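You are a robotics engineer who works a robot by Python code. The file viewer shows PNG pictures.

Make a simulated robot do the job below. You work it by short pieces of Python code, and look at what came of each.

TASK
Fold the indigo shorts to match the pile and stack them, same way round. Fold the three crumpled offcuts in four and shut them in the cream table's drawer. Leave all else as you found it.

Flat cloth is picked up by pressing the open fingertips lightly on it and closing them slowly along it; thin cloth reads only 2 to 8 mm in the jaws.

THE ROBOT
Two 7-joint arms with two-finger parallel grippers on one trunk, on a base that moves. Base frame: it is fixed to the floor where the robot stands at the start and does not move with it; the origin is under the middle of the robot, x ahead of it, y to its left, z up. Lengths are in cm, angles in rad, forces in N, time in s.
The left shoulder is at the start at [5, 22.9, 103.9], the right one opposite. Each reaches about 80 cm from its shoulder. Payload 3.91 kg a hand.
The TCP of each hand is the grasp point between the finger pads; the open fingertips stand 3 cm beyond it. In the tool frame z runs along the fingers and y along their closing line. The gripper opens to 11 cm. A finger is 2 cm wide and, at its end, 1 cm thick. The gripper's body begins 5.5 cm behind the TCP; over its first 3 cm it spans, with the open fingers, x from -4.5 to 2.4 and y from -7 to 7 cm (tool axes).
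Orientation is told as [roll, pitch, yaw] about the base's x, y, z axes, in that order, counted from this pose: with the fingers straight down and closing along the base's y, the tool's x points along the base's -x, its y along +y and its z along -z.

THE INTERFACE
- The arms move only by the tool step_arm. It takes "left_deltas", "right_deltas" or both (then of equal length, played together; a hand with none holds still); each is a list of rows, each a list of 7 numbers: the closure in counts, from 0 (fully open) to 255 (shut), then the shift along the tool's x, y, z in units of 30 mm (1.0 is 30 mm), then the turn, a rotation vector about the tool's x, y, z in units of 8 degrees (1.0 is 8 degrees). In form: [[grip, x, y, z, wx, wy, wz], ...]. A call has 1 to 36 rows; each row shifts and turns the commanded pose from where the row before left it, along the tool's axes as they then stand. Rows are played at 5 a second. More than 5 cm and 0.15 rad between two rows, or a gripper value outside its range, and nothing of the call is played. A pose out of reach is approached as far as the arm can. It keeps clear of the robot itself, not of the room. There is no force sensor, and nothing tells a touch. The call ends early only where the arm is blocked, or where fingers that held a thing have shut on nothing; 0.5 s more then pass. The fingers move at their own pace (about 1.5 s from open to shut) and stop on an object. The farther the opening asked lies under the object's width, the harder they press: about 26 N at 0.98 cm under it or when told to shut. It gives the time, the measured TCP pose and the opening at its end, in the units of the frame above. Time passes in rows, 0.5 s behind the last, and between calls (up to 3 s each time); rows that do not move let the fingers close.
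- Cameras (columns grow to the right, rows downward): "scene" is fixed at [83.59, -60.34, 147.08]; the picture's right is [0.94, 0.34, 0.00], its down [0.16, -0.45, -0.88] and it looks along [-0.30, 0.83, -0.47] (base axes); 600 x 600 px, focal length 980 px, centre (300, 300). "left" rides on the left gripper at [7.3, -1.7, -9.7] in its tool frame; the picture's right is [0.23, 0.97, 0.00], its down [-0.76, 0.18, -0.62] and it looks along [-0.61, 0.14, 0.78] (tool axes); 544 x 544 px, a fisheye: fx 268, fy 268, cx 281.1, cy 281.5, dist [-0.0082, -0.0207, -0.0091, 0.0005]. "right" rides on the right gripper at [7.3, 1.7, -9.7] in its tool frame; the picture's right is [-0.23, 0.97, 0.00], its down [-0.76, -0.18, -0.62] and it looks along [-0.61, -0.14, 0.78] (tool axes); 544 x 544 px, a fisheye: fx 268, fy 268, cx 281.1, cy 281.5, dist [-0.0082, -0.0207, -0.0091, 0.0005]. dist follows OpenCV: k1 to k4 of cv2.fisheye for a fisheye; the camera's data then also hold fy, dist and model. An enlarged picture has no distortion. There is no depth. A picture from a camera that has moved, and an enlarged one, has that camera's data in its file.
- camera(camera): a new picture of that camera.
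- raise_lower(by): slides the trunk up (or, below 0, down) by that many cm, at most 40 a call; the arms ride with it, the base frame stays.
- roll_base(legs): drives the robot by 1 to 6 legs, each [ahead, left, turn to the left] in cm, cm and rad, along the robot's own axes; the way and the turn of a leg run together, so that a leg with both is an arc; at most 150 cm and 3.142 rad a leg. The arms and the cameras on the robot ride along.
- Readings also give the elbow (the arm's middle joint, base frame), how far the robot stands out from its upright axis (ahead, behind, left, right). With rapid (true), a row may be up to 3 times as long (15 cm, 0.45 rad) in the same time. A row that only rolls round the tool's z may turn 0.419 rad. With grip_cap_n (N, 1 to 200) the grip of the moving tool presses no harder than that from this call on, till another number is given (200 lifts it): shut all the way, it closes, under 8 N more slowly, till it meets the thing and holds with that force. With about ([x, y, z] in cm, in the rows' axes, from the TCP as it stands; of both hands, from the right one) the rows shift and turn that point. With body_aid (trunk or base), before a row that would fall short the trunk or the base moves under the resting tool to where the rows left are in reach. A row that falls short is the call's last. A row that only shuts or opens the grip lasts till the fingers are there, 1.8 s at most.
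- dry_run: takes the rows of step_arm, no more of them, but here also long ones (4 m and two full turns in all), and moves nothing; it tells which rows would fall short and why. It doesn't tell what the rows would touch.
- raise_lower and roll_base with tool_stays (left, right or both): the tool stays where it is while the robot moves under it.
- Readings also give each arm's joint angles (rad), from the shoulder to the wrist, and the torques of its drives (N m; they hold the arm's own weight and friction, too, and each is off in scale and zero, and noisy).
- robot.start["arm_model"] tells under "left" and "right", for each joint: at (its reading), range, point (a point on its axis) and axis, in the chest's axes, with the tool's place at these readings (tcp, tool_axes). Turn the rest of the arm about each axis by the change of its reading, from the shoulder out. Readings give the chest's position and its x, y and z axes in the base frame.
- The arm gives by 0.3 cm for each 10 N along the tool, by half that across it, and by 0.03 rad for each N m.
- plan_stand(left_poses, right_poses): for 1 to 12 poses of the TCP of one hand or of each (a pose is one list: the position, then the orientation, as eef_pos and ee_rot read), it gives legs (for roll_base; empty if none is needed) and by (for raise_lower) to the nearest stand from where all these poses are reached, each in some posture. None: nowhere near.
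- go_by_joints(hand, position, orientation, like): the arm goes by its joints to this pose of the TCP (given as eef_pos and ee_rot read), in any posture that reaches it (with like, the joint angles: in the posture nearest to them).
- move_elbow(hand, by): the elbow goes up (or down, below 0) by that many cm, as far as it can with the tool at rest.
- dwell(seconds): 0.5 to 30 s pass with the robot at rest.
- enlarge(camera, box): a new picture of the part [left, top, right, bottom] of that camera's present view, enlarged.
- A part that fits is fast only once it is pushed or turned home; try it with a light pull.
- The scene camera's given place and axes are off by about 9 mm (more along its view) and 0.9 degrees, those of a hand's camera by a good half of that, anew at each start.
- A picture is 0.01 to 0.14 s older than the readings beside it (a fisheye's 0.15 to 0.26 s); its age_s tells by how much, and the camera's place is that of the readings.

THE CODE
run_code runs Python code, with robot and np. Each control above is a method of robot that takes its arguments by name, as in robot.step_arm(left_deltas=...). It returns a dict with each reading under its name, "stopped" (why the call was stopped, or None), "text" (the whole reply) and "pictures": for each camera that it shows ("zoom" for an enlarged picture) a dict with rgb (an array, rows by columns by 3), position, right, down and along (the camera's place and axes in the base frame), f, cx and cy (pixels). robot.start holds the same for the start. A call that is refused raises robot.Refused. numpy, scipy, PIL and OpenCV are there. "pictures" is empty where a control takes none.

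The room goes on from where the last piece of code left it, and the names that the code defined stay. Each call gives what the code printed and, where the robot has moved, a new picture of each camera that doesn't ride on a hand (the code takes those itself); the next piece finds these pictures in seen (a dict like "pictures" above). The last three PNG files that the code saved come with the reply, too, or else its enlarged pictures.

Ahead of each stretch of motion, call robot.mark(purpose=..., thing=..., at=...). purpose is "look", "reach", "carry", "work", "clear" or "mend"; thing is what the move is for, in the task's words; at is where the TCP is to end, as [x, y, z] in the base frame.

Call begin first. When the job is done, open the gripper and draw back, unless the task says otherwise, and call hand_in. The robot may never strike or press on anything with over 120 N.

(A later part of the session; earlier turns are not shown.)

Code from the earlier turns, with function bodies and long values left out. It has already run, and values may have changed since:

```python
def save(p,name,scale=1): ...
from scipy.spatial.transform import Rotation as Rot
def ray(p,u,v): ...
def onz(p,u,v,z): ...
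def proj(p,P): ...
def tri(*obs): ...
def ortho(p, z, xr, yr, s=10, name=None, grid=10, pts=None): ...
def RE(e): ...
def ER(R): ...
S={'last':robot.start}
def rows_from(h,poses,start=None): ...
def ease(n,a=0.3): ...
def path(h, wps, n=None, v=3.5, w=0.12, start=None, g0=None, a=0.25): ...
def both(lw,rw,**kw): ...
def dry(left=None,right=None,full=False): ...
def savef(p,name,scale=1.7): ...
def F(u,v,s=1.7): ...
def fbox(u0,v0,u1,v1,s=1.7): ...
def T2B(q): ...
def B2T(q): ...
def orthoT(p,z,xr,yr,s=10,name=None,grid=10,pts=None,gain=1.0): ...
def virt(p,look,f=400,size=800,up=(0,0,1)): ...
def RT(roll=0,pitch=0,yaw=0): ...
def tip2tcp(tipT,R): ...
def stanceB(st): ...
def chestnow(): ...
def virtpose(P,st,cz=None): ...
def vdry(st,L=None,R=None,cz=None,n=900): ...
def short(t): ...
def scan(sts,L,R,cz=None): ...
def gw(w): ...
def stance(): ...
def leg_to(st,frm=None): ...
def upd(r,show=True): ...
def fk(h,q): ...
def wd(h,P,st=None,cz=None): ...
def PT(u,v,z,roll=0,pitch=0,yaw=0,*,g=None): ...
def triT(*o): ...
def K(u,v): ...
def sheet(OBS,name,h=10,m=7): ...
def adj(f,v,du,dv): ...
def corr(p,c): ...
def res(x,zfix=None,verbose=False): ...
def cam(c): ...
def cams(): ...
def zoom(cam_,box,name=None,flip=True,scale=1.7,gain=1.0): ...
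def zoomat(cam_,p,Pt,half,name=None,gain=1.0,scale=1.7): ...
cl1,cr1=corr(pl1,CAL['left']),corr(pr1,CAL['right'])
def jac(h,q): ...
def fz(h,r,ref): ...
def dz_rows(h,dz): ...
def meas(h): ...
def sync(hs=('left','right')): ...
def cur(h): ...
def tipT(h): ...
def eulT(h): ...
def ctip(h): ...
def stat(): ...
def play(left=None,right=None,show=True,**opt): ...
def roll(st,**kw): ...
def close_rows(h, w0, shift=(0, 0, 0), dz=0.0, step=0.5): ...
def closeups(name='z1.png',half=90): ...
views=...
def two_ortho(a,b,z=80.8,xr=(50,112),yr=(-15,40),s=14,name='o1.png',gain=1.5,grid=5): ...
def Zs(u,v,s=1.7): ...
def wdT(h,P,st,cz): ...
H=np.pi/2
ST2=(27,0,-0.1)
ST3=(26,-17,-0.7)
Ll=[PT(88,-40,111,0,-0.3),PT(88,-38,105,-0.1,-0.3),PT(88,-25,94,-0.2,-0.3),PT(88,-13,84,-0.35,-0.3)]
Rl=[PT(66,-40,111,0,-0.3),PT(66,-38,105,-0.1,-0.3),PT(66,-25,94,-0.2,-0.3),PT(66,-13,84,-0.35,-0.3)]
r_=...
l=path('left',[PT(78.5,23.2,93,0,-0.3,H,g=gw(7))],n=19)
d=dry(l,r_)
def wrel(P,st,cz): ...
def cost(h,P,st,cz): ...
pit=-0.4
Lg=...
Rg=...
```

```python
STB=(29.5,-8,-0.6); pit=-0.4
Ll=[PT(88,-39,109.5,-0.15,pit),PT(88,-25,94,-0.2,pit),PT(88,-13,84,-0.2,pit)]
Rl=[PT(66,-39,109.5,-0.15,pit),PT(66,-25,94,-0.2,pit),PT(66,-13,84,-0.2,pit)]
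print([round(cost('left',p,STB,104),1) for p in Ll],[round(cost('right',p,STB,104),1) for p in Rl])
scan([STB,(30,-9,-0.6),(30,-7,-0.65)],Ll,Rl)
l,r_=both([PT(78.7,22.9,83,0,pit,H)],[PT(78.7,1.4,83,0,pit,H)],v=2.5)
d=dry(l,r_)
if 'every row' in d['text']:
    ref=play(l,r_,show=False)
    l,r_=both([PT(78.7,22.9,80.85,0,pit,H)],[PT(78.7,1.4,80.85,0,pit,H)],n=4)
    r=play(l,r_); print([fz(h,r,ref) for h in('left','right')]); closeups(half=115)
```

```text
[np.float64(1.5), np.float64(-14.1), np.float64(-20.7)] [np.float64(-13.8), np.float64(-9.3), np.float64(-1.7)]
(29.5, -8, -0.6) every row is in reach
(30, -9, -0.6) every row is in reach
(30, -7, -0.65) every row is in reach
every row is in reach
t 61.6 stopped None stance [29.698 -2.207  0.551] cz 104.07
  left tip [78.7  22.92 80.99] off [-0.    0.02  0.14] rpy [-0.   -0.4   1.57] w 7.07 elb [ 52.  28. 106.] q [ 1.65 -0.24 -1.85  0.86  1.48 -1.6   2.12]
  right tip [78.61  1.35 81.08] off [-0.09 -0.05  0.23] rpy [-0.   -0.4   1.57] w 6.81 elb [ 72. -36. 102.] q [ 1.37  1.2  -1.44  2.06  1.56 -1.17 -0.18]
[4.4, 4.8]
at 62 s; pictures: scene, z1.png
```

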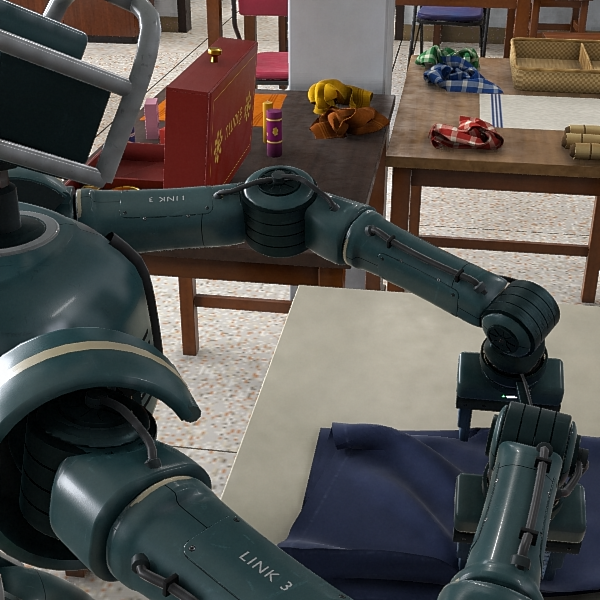

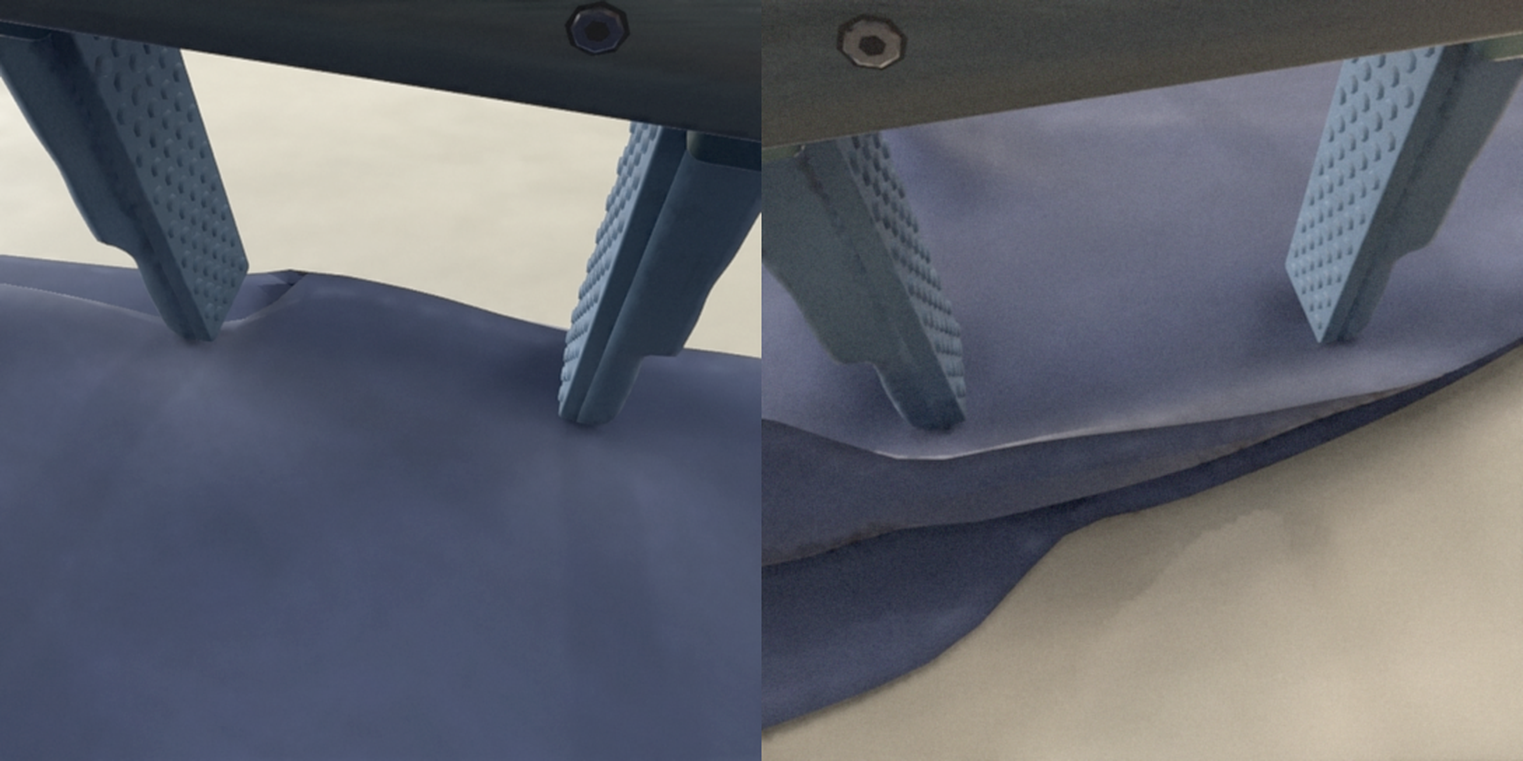

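```python
def close_rows(h,w0,shift=(0,0,0),dz=0.0,step=0.6,hold=2):
    p,R=cur(h); out=[]; n=int(np.ceil(w0/step)); s=T2B(np.array(shift,float)); e=R.apply([0.03,0,0])
    for i in range(1,n+hold+1):
        f=min(1,i/n); out.append((p+s*f+[0,0,dz]+e*(i%2),R,gw(w0*(1-f))))
    return out
robot.mark(purpose='work',thing='the indigo shorts: pinch the cross fold',at=list(T2B([78.7,12,84])))
r=play(close_rows('left',7,dz=-0.15),close_rows('right',7,dz=-0.08)); print([fz(h,r,ref) for h in('left','right')]); closeups(half=115);
```

```text
t 67.7 stopped None stance [29.657 -2.209  0.551] cz 104.07
  left tip [78.69 22.84 81.02] off [-0.01 -0.06  0.32] rpy [-0.   -0.4   1.58] w 1.07 elb [ 52.  28. 106.] q [ 1.65 -0.24 -1.84  0.86  1.48 -1.61  2.12]
  right tip [78.62  1.39 81.2 ] off [-0.08 -0.01  0.43] rpy [-0.01 -0.41  1.58] w 0.85 elb [ 72. -36. 102.] q [ 1.37  1.21 -1.43  2.06  1.55 -1.16 -0.19]
[7.8, 8.9]
at 68 s; pictures: scene, z1.png
```

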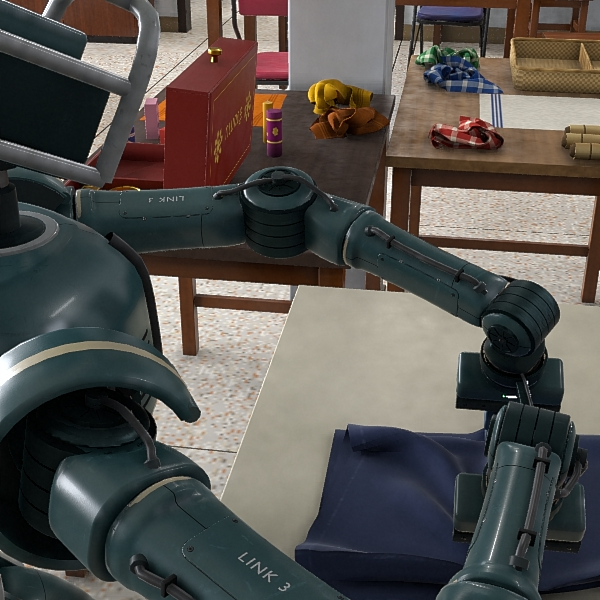

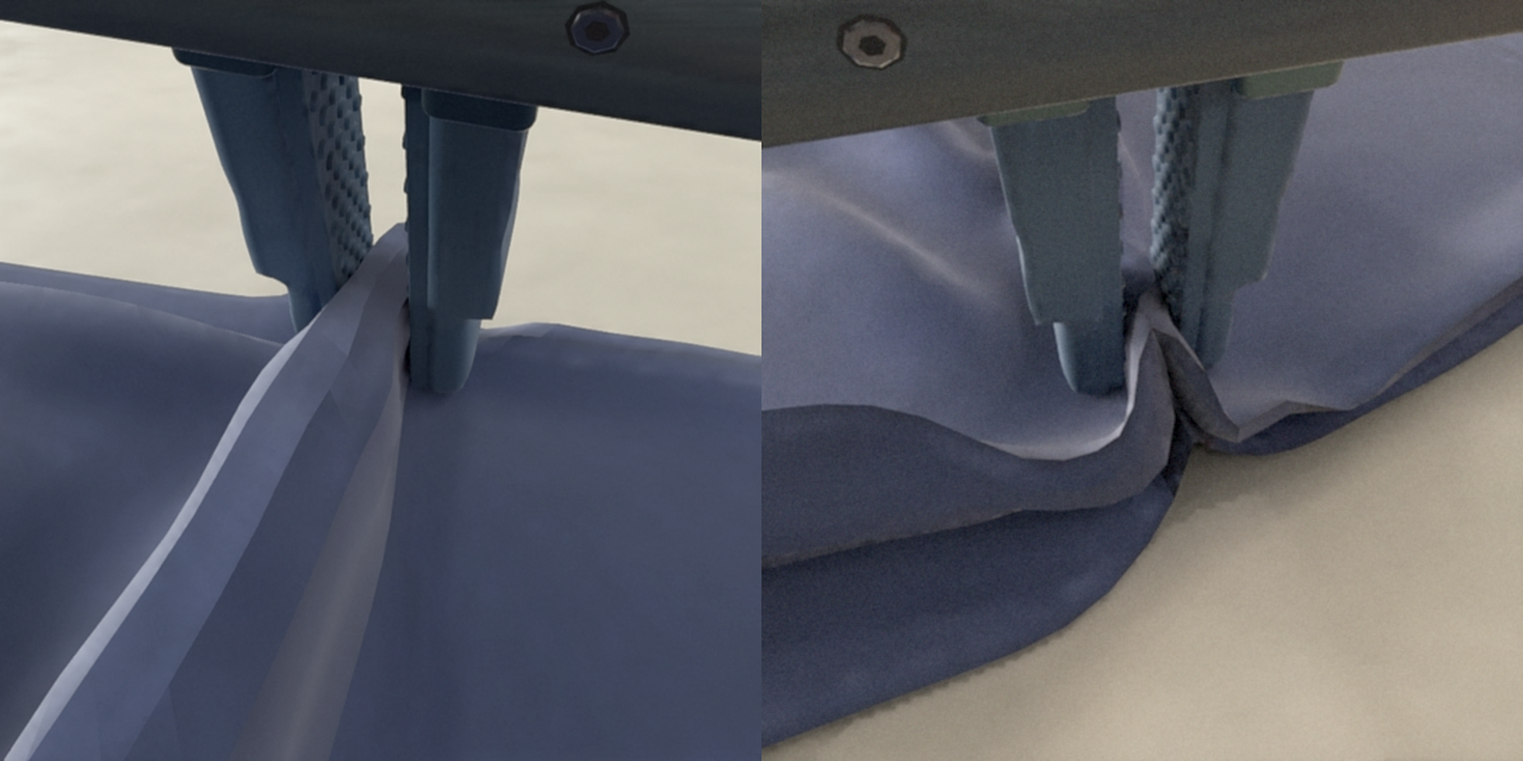

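```python
robot.mark(purpose='carry',thing='the indigo shorts, onto the pile',at=list(T2B([88,-13,87])))
l,r_=both([PT(78.7,24,90,0,pit,H)],[PT(78.7,2.4,90,0,pit,H)],n=7)
r=play(l,r_); a,b=views()
```

```text
t 69.5 stopped None stance [29.759 -2.158  0.551] cz 103.87
  left tip [78.72 24.02 90.03] off [0.02 0.02 0.03] rpy [ 0.01 -0.4   1.57] w 1.0 elb [ 51.  28. 110.] q [ 1.81 -0.22 -1.77  0.84  1.56 -1.73  2.03]
  right tip [78.69  2.41 90.02] off [-0.01  0.01  0.02] rpy [ 0.   -0.4   1.57] w 0.81 elb [ 73. -35. 104.] q [ 1.56  1.15 -1.34  2.02  1.72 -1.38 -0.14]
at 70 s; pictures: scene, v.png
```

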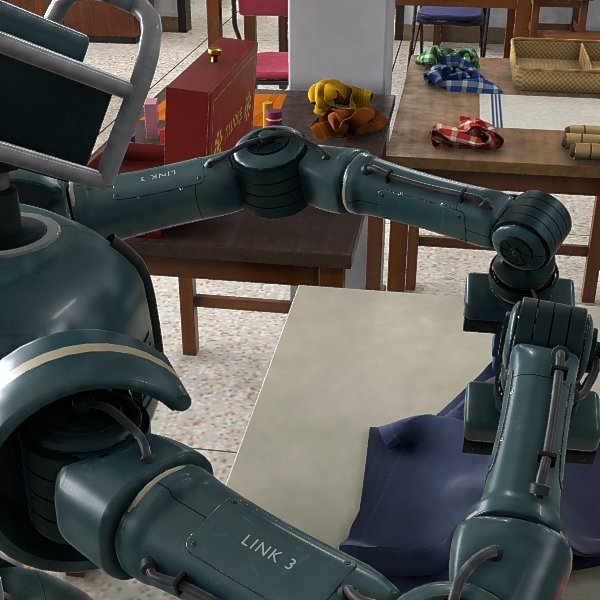

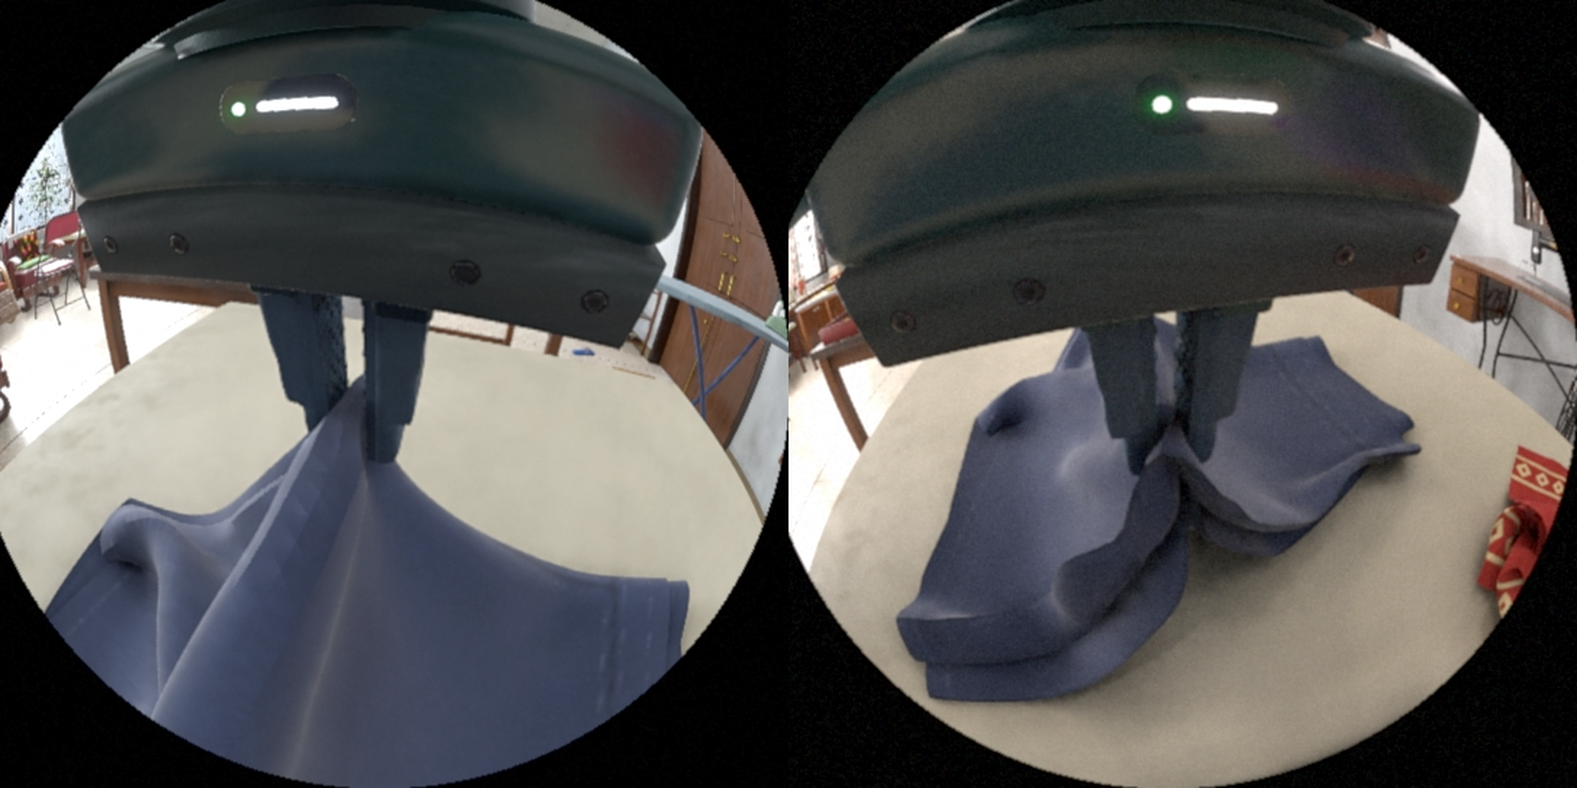

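```python
STB=(29.5,-8.5,-0.6)
l,r_=both([virtpose(PT(86.7,-39,108.5,-0.1,pit,g=255),STB)],[virtpose(PT(65.0,-39,108.5,-0.1,pit,g=255),STB)],v=2.6)
print(len(l),B2T(l[-1][0]),B2T(r_[-1][0])); d=dry(l,r_)
if 'every row' in d['text']:
    play(l,r_); a,b=views()
```

```text
13 [ 80.18380529  36.69545303 111.24937858] [ 71.33564607  16.88131469 111.24937858]
every row is in reach
t 72.7 stopped None stance [29.745 -2.176  0.551] cz 103.82
  left tip [ 80.93  37.67 108.51] off [-0.    0.03  0.01] rpy [-0.1  -0.4   1.16] w 1.0 elb [ 47.  31. 118.] q [ 2.04 -0.06 -1.63  0.54  1.55 -1.68  1.14]
  right tip [ 71.98  17.75 108.47] off [-0.11 -0.07 -0.03] rpy [-0.1  -0.4   1.15] w 0.78 elb [ 74. -16. 117.] q [ 2.01  0.45 -1.31  1.67  1.69 -1.72  0.69]
at 74 s; pictures: scene, v.png
```

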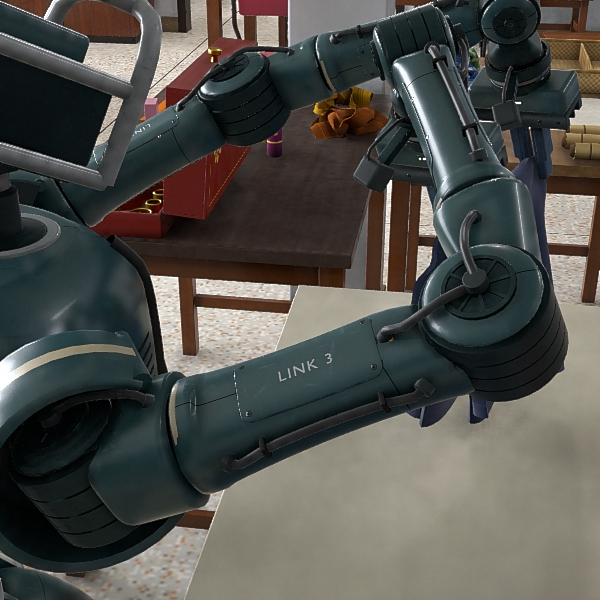

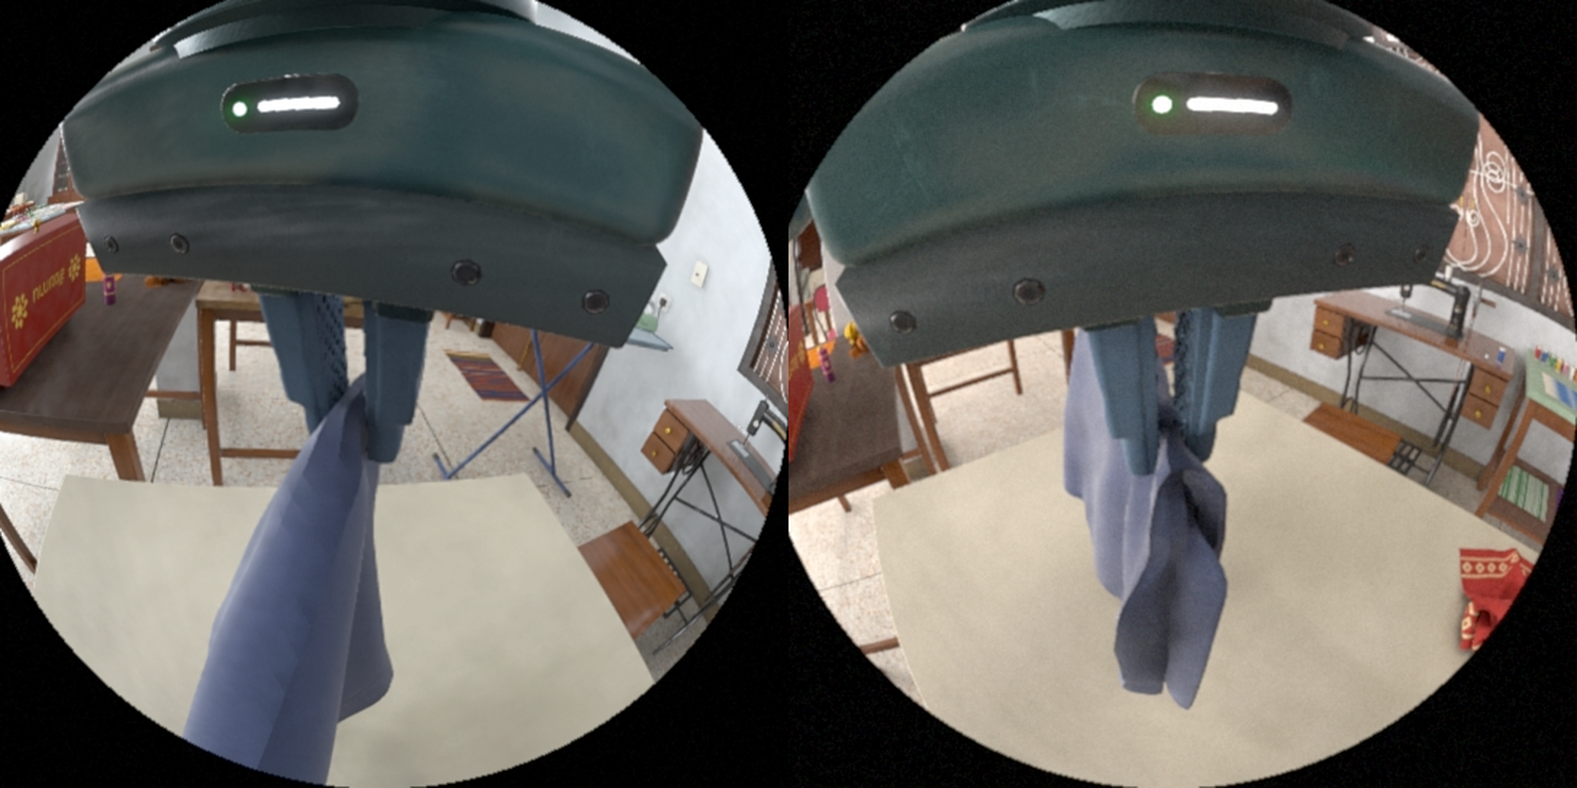

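```python
roll(STB); a,b=views()
```

```text
t 78.6 stopped stopped in leg 1: the robot was blocked (the scanner: something stands in the base's way); the commanded pose is now the measured one stance [29.832 -2.254  0.533] cz 103.82
  left tip [ 81.69  36.63 108.5 ] off [0. 0. 0.] rpy [-0.1  -0.4   1.14] w 1.0 elb [ 48.  31. 118.] q [ 2.04 -0.06 -1.63  0.53  1.55 -1.68  1.14]
  right tip [ 72.41  16.91 108.45] off [0. 0. 0.] rpy [-0.1  -0.4   1.13] w 0.78 elb [ 74. -17. 116.] q [ 2.01  0.45 -1.31  1.67  1.69 -1.72  0.69]
time: 78.6
left_eef_pos: [72.57, 50.56, 111.25]
left_ee_rot: [-0.102, -0.402, 1.33]
left_grip_width: 1.0
left_joint angles: [2.039, -0.056, -1.628, 0.534, 1.548, -1.682, 1.138]
left_joint torques: [21.42, 2.12, 1.94, -2.81, -0.43, 0.07, 0.02]
left_elbow: [41.31, 39.4, 117.6]
right_eef_pos: [67.25, 29.42, 111.2]
right_ee_rot: [-0.099, -0.403, 1.326]
right_grip_width: 0.78
right_joint angles: [2.012
at 80 s; pictures: scene, v.png
```

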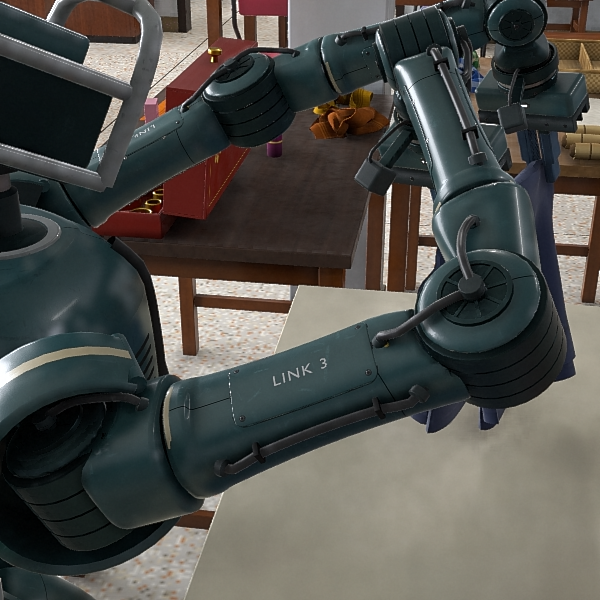

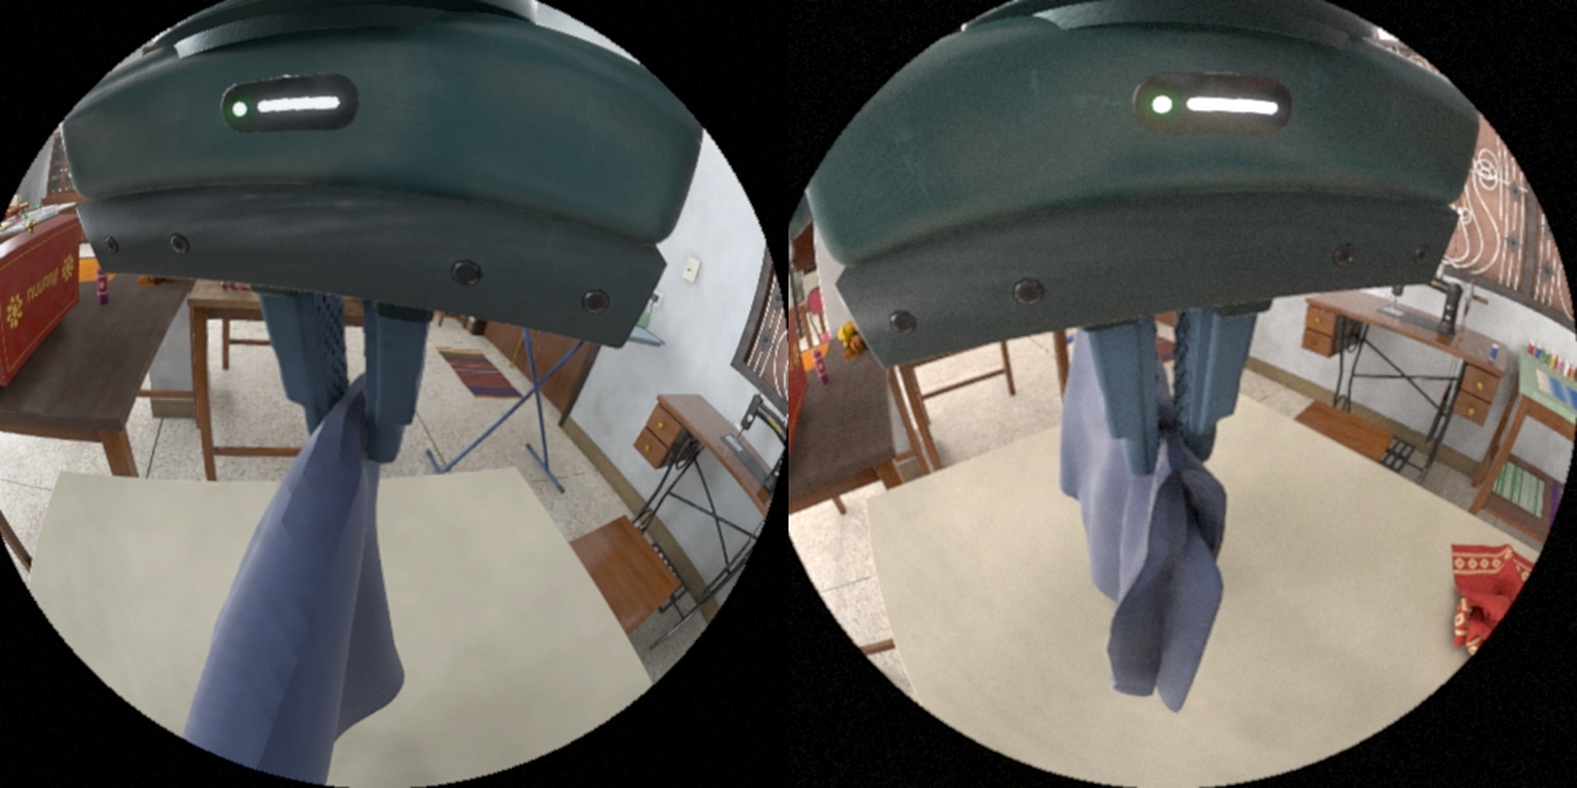

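```python
Ls=[PT(86.7,-39,106.5,-0.2,pit),PT(86.7,-13,84,-0.15,pit)]; Rs=[PT(65,-39,106.5,-0.2,pit),PT(65,-13,84,-0.15,pit)]
def clr(st):
    c=np.array(st[:2]); q=np.array([49.5,np.clip(c[1],-50,-15.5)]); d=q-c
    return min(np.linalg.norm(d),np.linalg.norm(np.array([46,-32.7])-c))
best=[]
for cu in np.arange(22,34,1.):
  for cv in np.arange(-20,8,1.):
    if clr((cu,cv))<25.5: continue
    for ph in np.arange(-1.0,-0.1,0.05):
      for cz in(104,109):
        st=(cu,cv,ph); m=max([cost('left',p,st,cz) for p in Ls]+[cost('right',p,st,cz) for p in Rs]); best.append((round(float(m),1),float(cu),float(cv),round(float(ph),2),cz))
best.sort(); print(best[:6]); print([b for b in best if b[4]==104][:6])
```

```text
[(-3.5, 32.0, 4.0, -1.0, 109), (-3.3, 33.0, 4.0, -1.0, 109), (-3.1, 33.0, 5.0, -1.0, 109), (-2.9, 31.0, 4.0, -1.0, 109), (-2.8, 30.0, 1.0, -0.9, 109), (-2.8, 31.0, 3.0, -0.95, 109)]
[(-2.1, 31.0, 3.0, -1.0, 104), (-2.1, 33.0, 4.0, -1.0, 104), (-1.7, 30.0, 1.0, -0.95, 104), (-1.7, 32.0, 4.0, -1.0, 104), (-1.5, 30.0, 3.0, -1.0, 104), (-1.4, 29.0, 0.0, -0.9, 104)]
at 80 s; pictures: none, as the robot has not moved
```

```python
STB=(28.5,0.5,-0.88)
Ll=[PT(86.7,-39,107.5,-0.2,pit),PT(86.7,-25,94,-0.2,pit),PT(86.7,-13,84,-0.15,pit)]
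Rl=[PT(65,-39,107.5,-0.2,pit),PT(65,-25,94,-0.2,pit),PT(65,-13,84,-0.15,pit)]
t=vdry(STB,Ll,Rl); print(t)
if 'every row' in t:
    w1=(25.5,7,0.2); legs=[leg_to(w1),leg_to(STB,w1)]; print(legs)
    r=robot.roll_base(legs=legs); S['last']=r; sync(); stat(); a,b=views()
```

```text
every row is in reach
[[-0.7315036426435062, 10.23903192354586, -0.333], [5.247254219444693, -5.385384084537103, -1.08]]
t 84.1 stopped None stance [28.444  0.29  -0.888] cz 103.82
  left tip [ 74.67 -45.19 108.51] off [0. 0. 0.] rpy [-0.1  -0.4  -0.28] w 0.7 elb [ 64. -13. 118.] q [ 2.04 -0.06 -1.63  0.53  1.55 -1.68  1.14]
  right tip [ 53.8  -38.96 108.4 ] off [0. 0. 0.] rpy [-0.1  -0.41 -0.29] w 0.63 elb [ 21. -45. 116.] q [ 2.01  0.45 -1.31  1.67  1.69 -1.71  0.69]
at 85 s; pictures: scene, v.png
```

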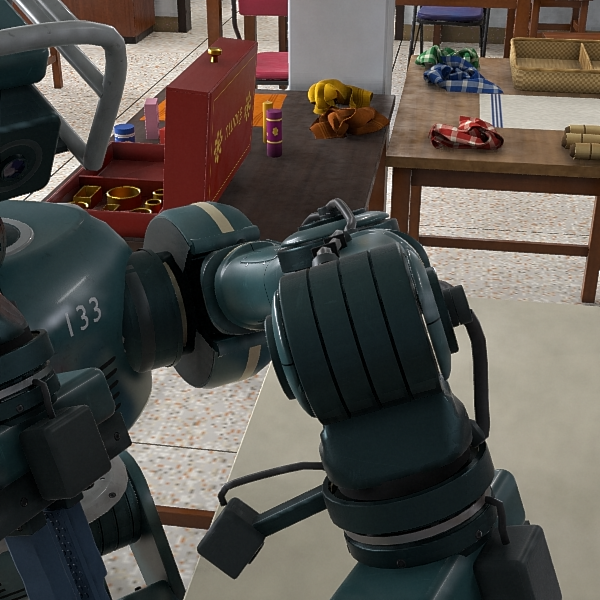

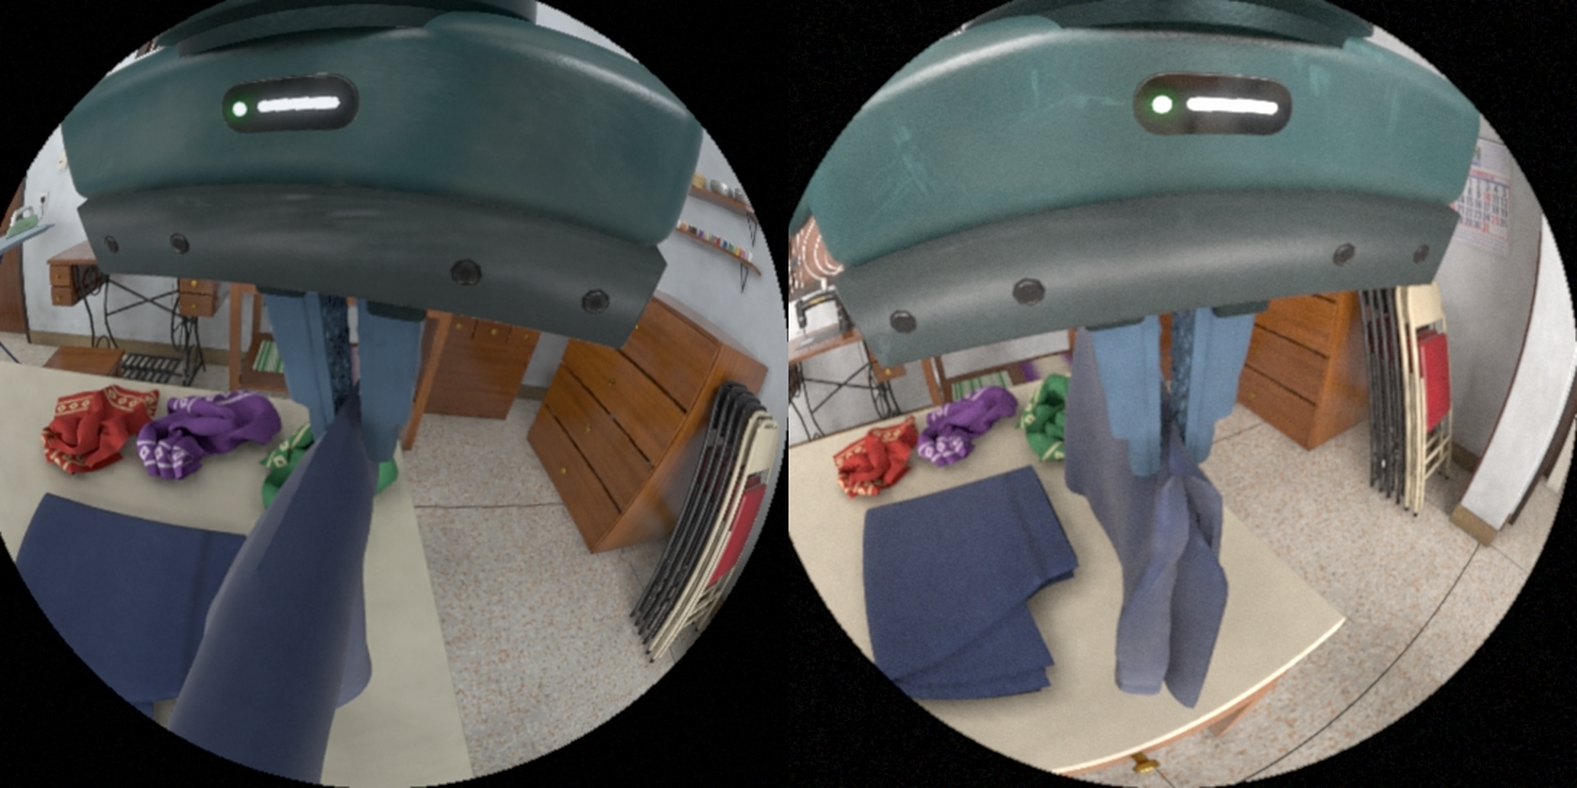

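```python
def FL(u,v): return F(u,v,1.45)
def FR(u,v): return F(u-789,v,1.45)
print('far L',triT((a,*FL(48,493)),(b,*FR(867,511)),(cr1,*F(324,637)),(cl1,*F(707,676))))
print('far R',triT((b,*FR(1030,466)),(cr1,*F(514,600)),(cl1,*F(826,670))))
print('waist near',triT((b,*FR(1077,566)),(cr1,*F(566,698))))
print('hem top',triT((b,*FR(1054,665)),(cr1,*F(537,790))))
za=zoom('right',fbox(250,380,580,740,1.45),'z1.png',gain=1.8)
two_ortho(a,b,z=82,xr=(50,100),yr=(-50,0),s=15)
```

```text
far L (array([ 88.18, -10.99,  82.44]), [0.29, 0.2, 0.2, 0.29])
far R (array([ 88.23, -37.37,  82.49]), [0.22, 0.07, 0.19])
waist near (array([ 69.72, -37.43,  82.01]), [0.23, 0.23])
hem top (array([ 59.69, -30.67,  81.66]), [0.23, 0.23])
at 89 s; pictures: z1.png, o1.png
```

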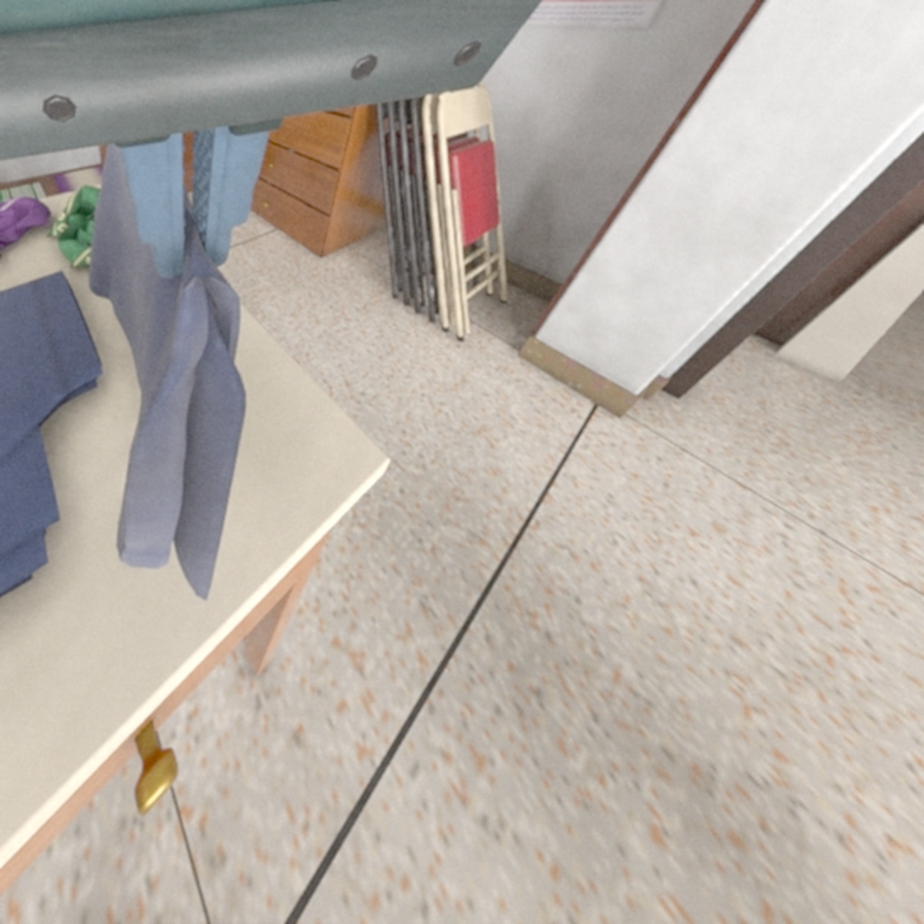

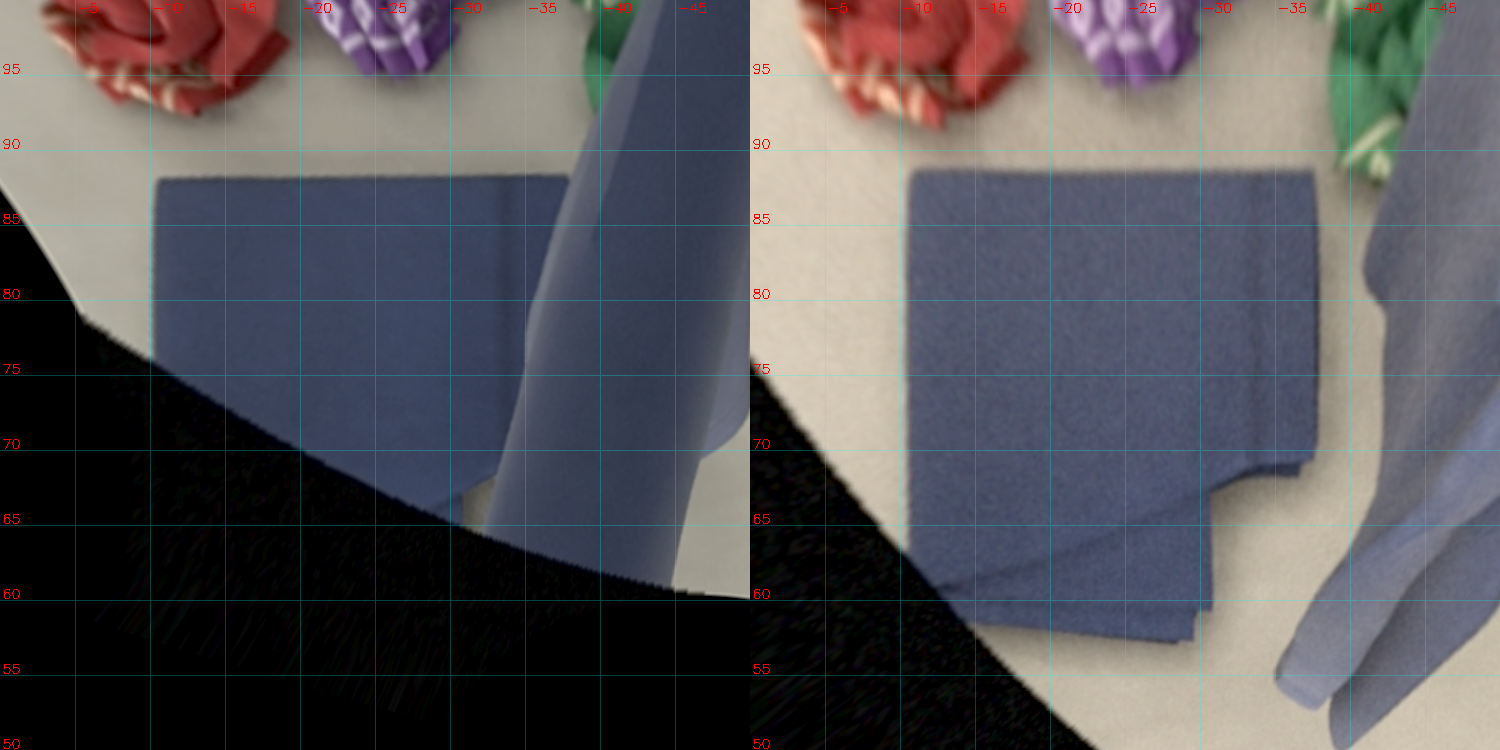

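```python
l,r_=both([PT(86.3,-40,107.3,-0.2,pit)],[PT(64.6,-40,107.3,-0.2,pit)],v=2.0)
l2=path('left',[PT(86.3,-37.5,104,-0.2,pit),PT(86.3,-25,93,-0.2,pit),PT(86.3,-14.2,85,-0.15,pit)],n=20,start=l[-1][:2])
r2=path('right',[PT(64.6,-37.5,104,-0.2,pit),PT(64.6,-25,93,-0.2,pit),PT(64.6,-14.2,85,-0.15,pit)],n=20,start=r_[-1][:2])
l+=[l[-1]]*2+l2; r_+=[r_[-1]]*2+r2; print(len(l))
d=dry(l,r_)
if 'every row' in d['text']:
    play(l,r_); a,b=views(); two_ortho(a,b,z=83,xr=(50,100),yr=(-50,0),s=15)
```

```text
31
every row is in reach
t 99.1 stopped None stance [28.377  0.313 -0.887] cz 103.77
  left tip [ 86.26 -14.31  85.28] off [-0.04 -0.11  0.28] rpy [-0.16 -0.4   0.  ] w 0.74 elb [ 79.  19. 107.] q [ 1.85  1.21 -1.84  2.02  1.23 -1.41  1.7 ]
  right tip [ 64.54 -14.3   85.15] off [-0.06 -0.1   0.15] rpy [-0.15 -0.4   0.  ] w 0.67 elb [ 39. -36. 108.] q [ 1.71 -0.22 -1.62  1.72  1.27 -1.42  1.12]
at 99 s; pictures: scene, v.png, o1.png
```

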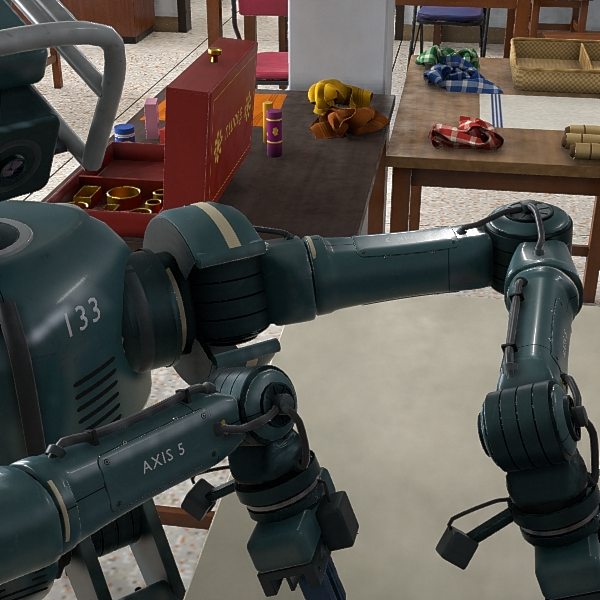

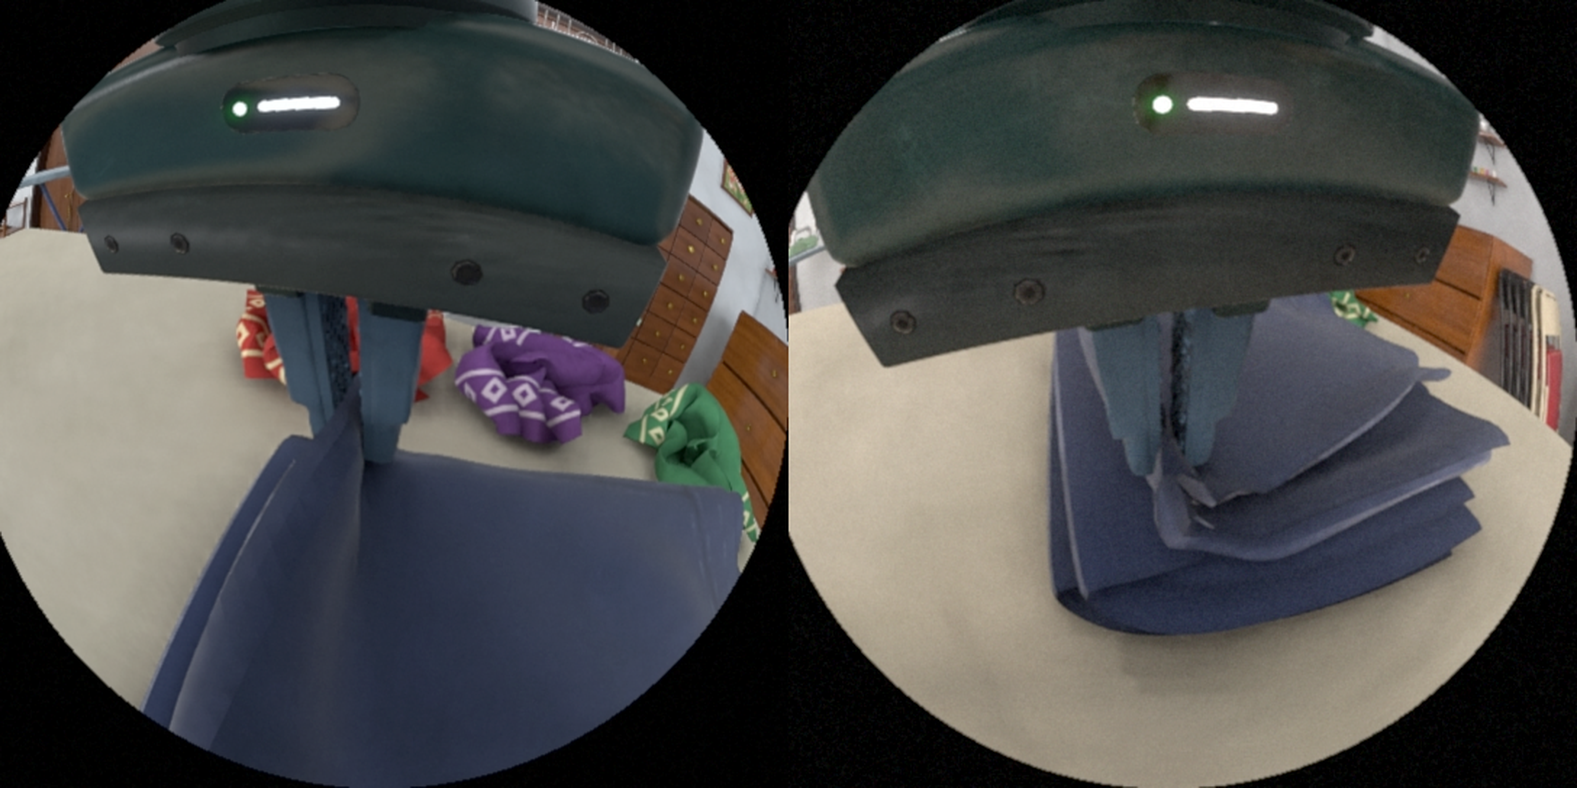

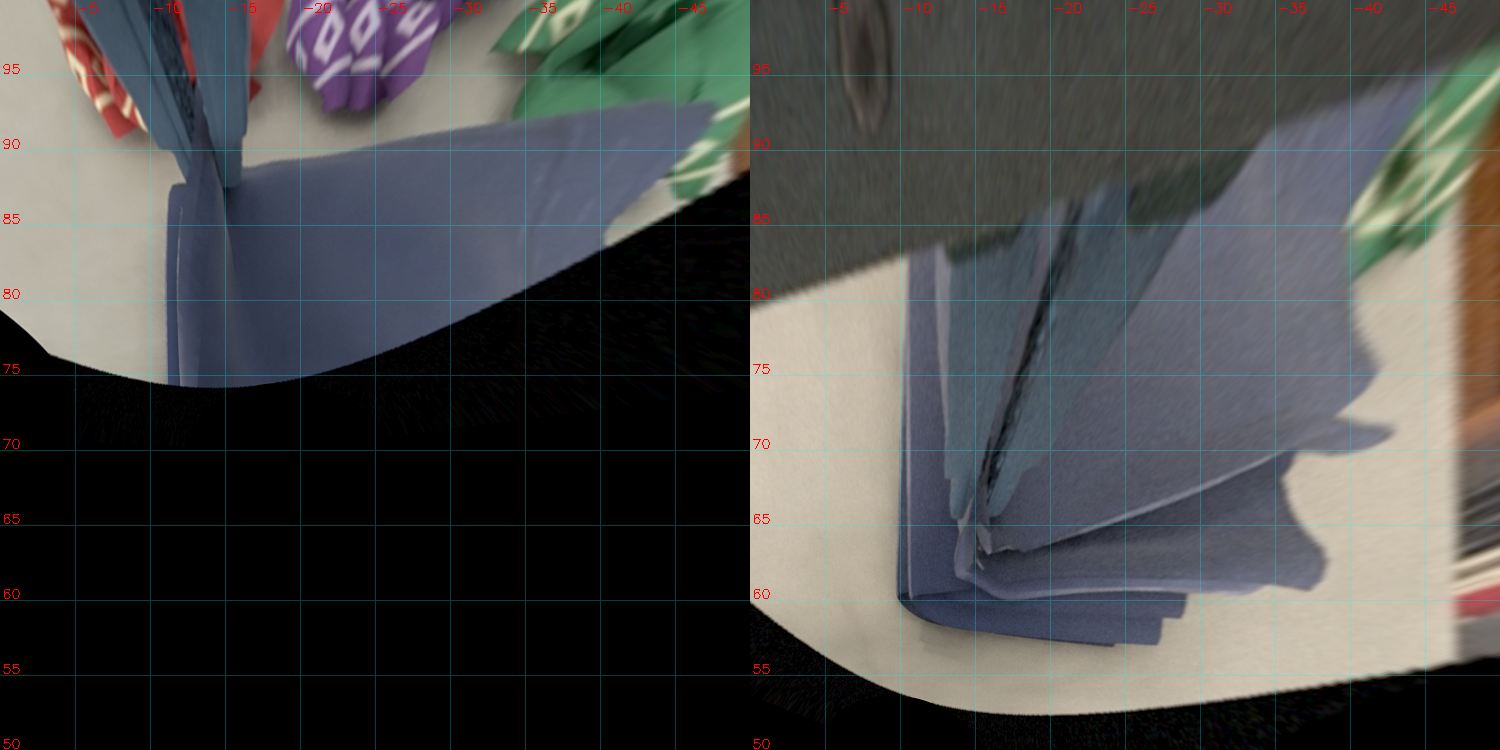

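```python
l,r_=both([PT(86.2,-13.0,85.6,-0.25,pit)],[PT(64.4,-12.2,85.5,-0.2,pit)],n=4)
for L_,u,v,ro in((l,86.2,-13.0,-0.25),(r_,64.4,-12.2,-0.2)):
    L_+=[PT(u,v+0.3,85.8,ro,pit,g=gw(1.6)),PT(u,v+0.6,86.0,ro,pit,g=gw(2.6)),PT(u,v+1.2,86.3,ro,pit,g=gw(3.4))]
l+=path('left',[PT(86,-9,89,-0.2,pit,g=gw(3.6)),PT(82,-11,98,-0.15,-0.35),PT(78,-14,106,-0.1,-0.3)],n=12,start=l[-1][:2],g0=l[-1][2])
r_+=path('right',[PT(64,-9.5,89,-0.1,pit,g=gw(3.6)),PT(61,-18,98,0,-0.4),PT(57,-30,104,0,-0.4)],n=12,start=r_[-1][:2],g0=r_[-1][2])
d=dry(l,r_)
if 'every row' in d['text']:
    play(l[:4],r_[:4],show=False)
    robot.mark(purpose='clear',thing='the indigo shorts',at=list(T2B([78,-14,109])))
    play(l[4:],r_[4:]); a,b=views(); two_ortho(a,b,z=84,xr=(50,100),yr=(-50,0),s=15)
```

```text
every row is in reach
t 103.8 stopped None stance [28.434  0.343 -0.887] cz 103.76
  left tip [ 77.95 -13.93 106.08] off [-0.05  0.07  0.08] rpy [-0.1 -0.3 -0. ] w 3.66 elb [ 78.  15. 116.] q [ 2.27  0.99 -1.65  1.88  1.77 -1.89  1.73]
  right tip [ 56.95 -29.91 104.07] off [-0.05  0.09  0.07] rpy [ 0.   -0.4   0.01] w 3.4 elb [ 26. -46. 112.] q [ 1.82  0.32 -1.17  1.76  1.67 -1.66  0.61]
at 104 s; pictures: scene, v.png, o1.png
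```

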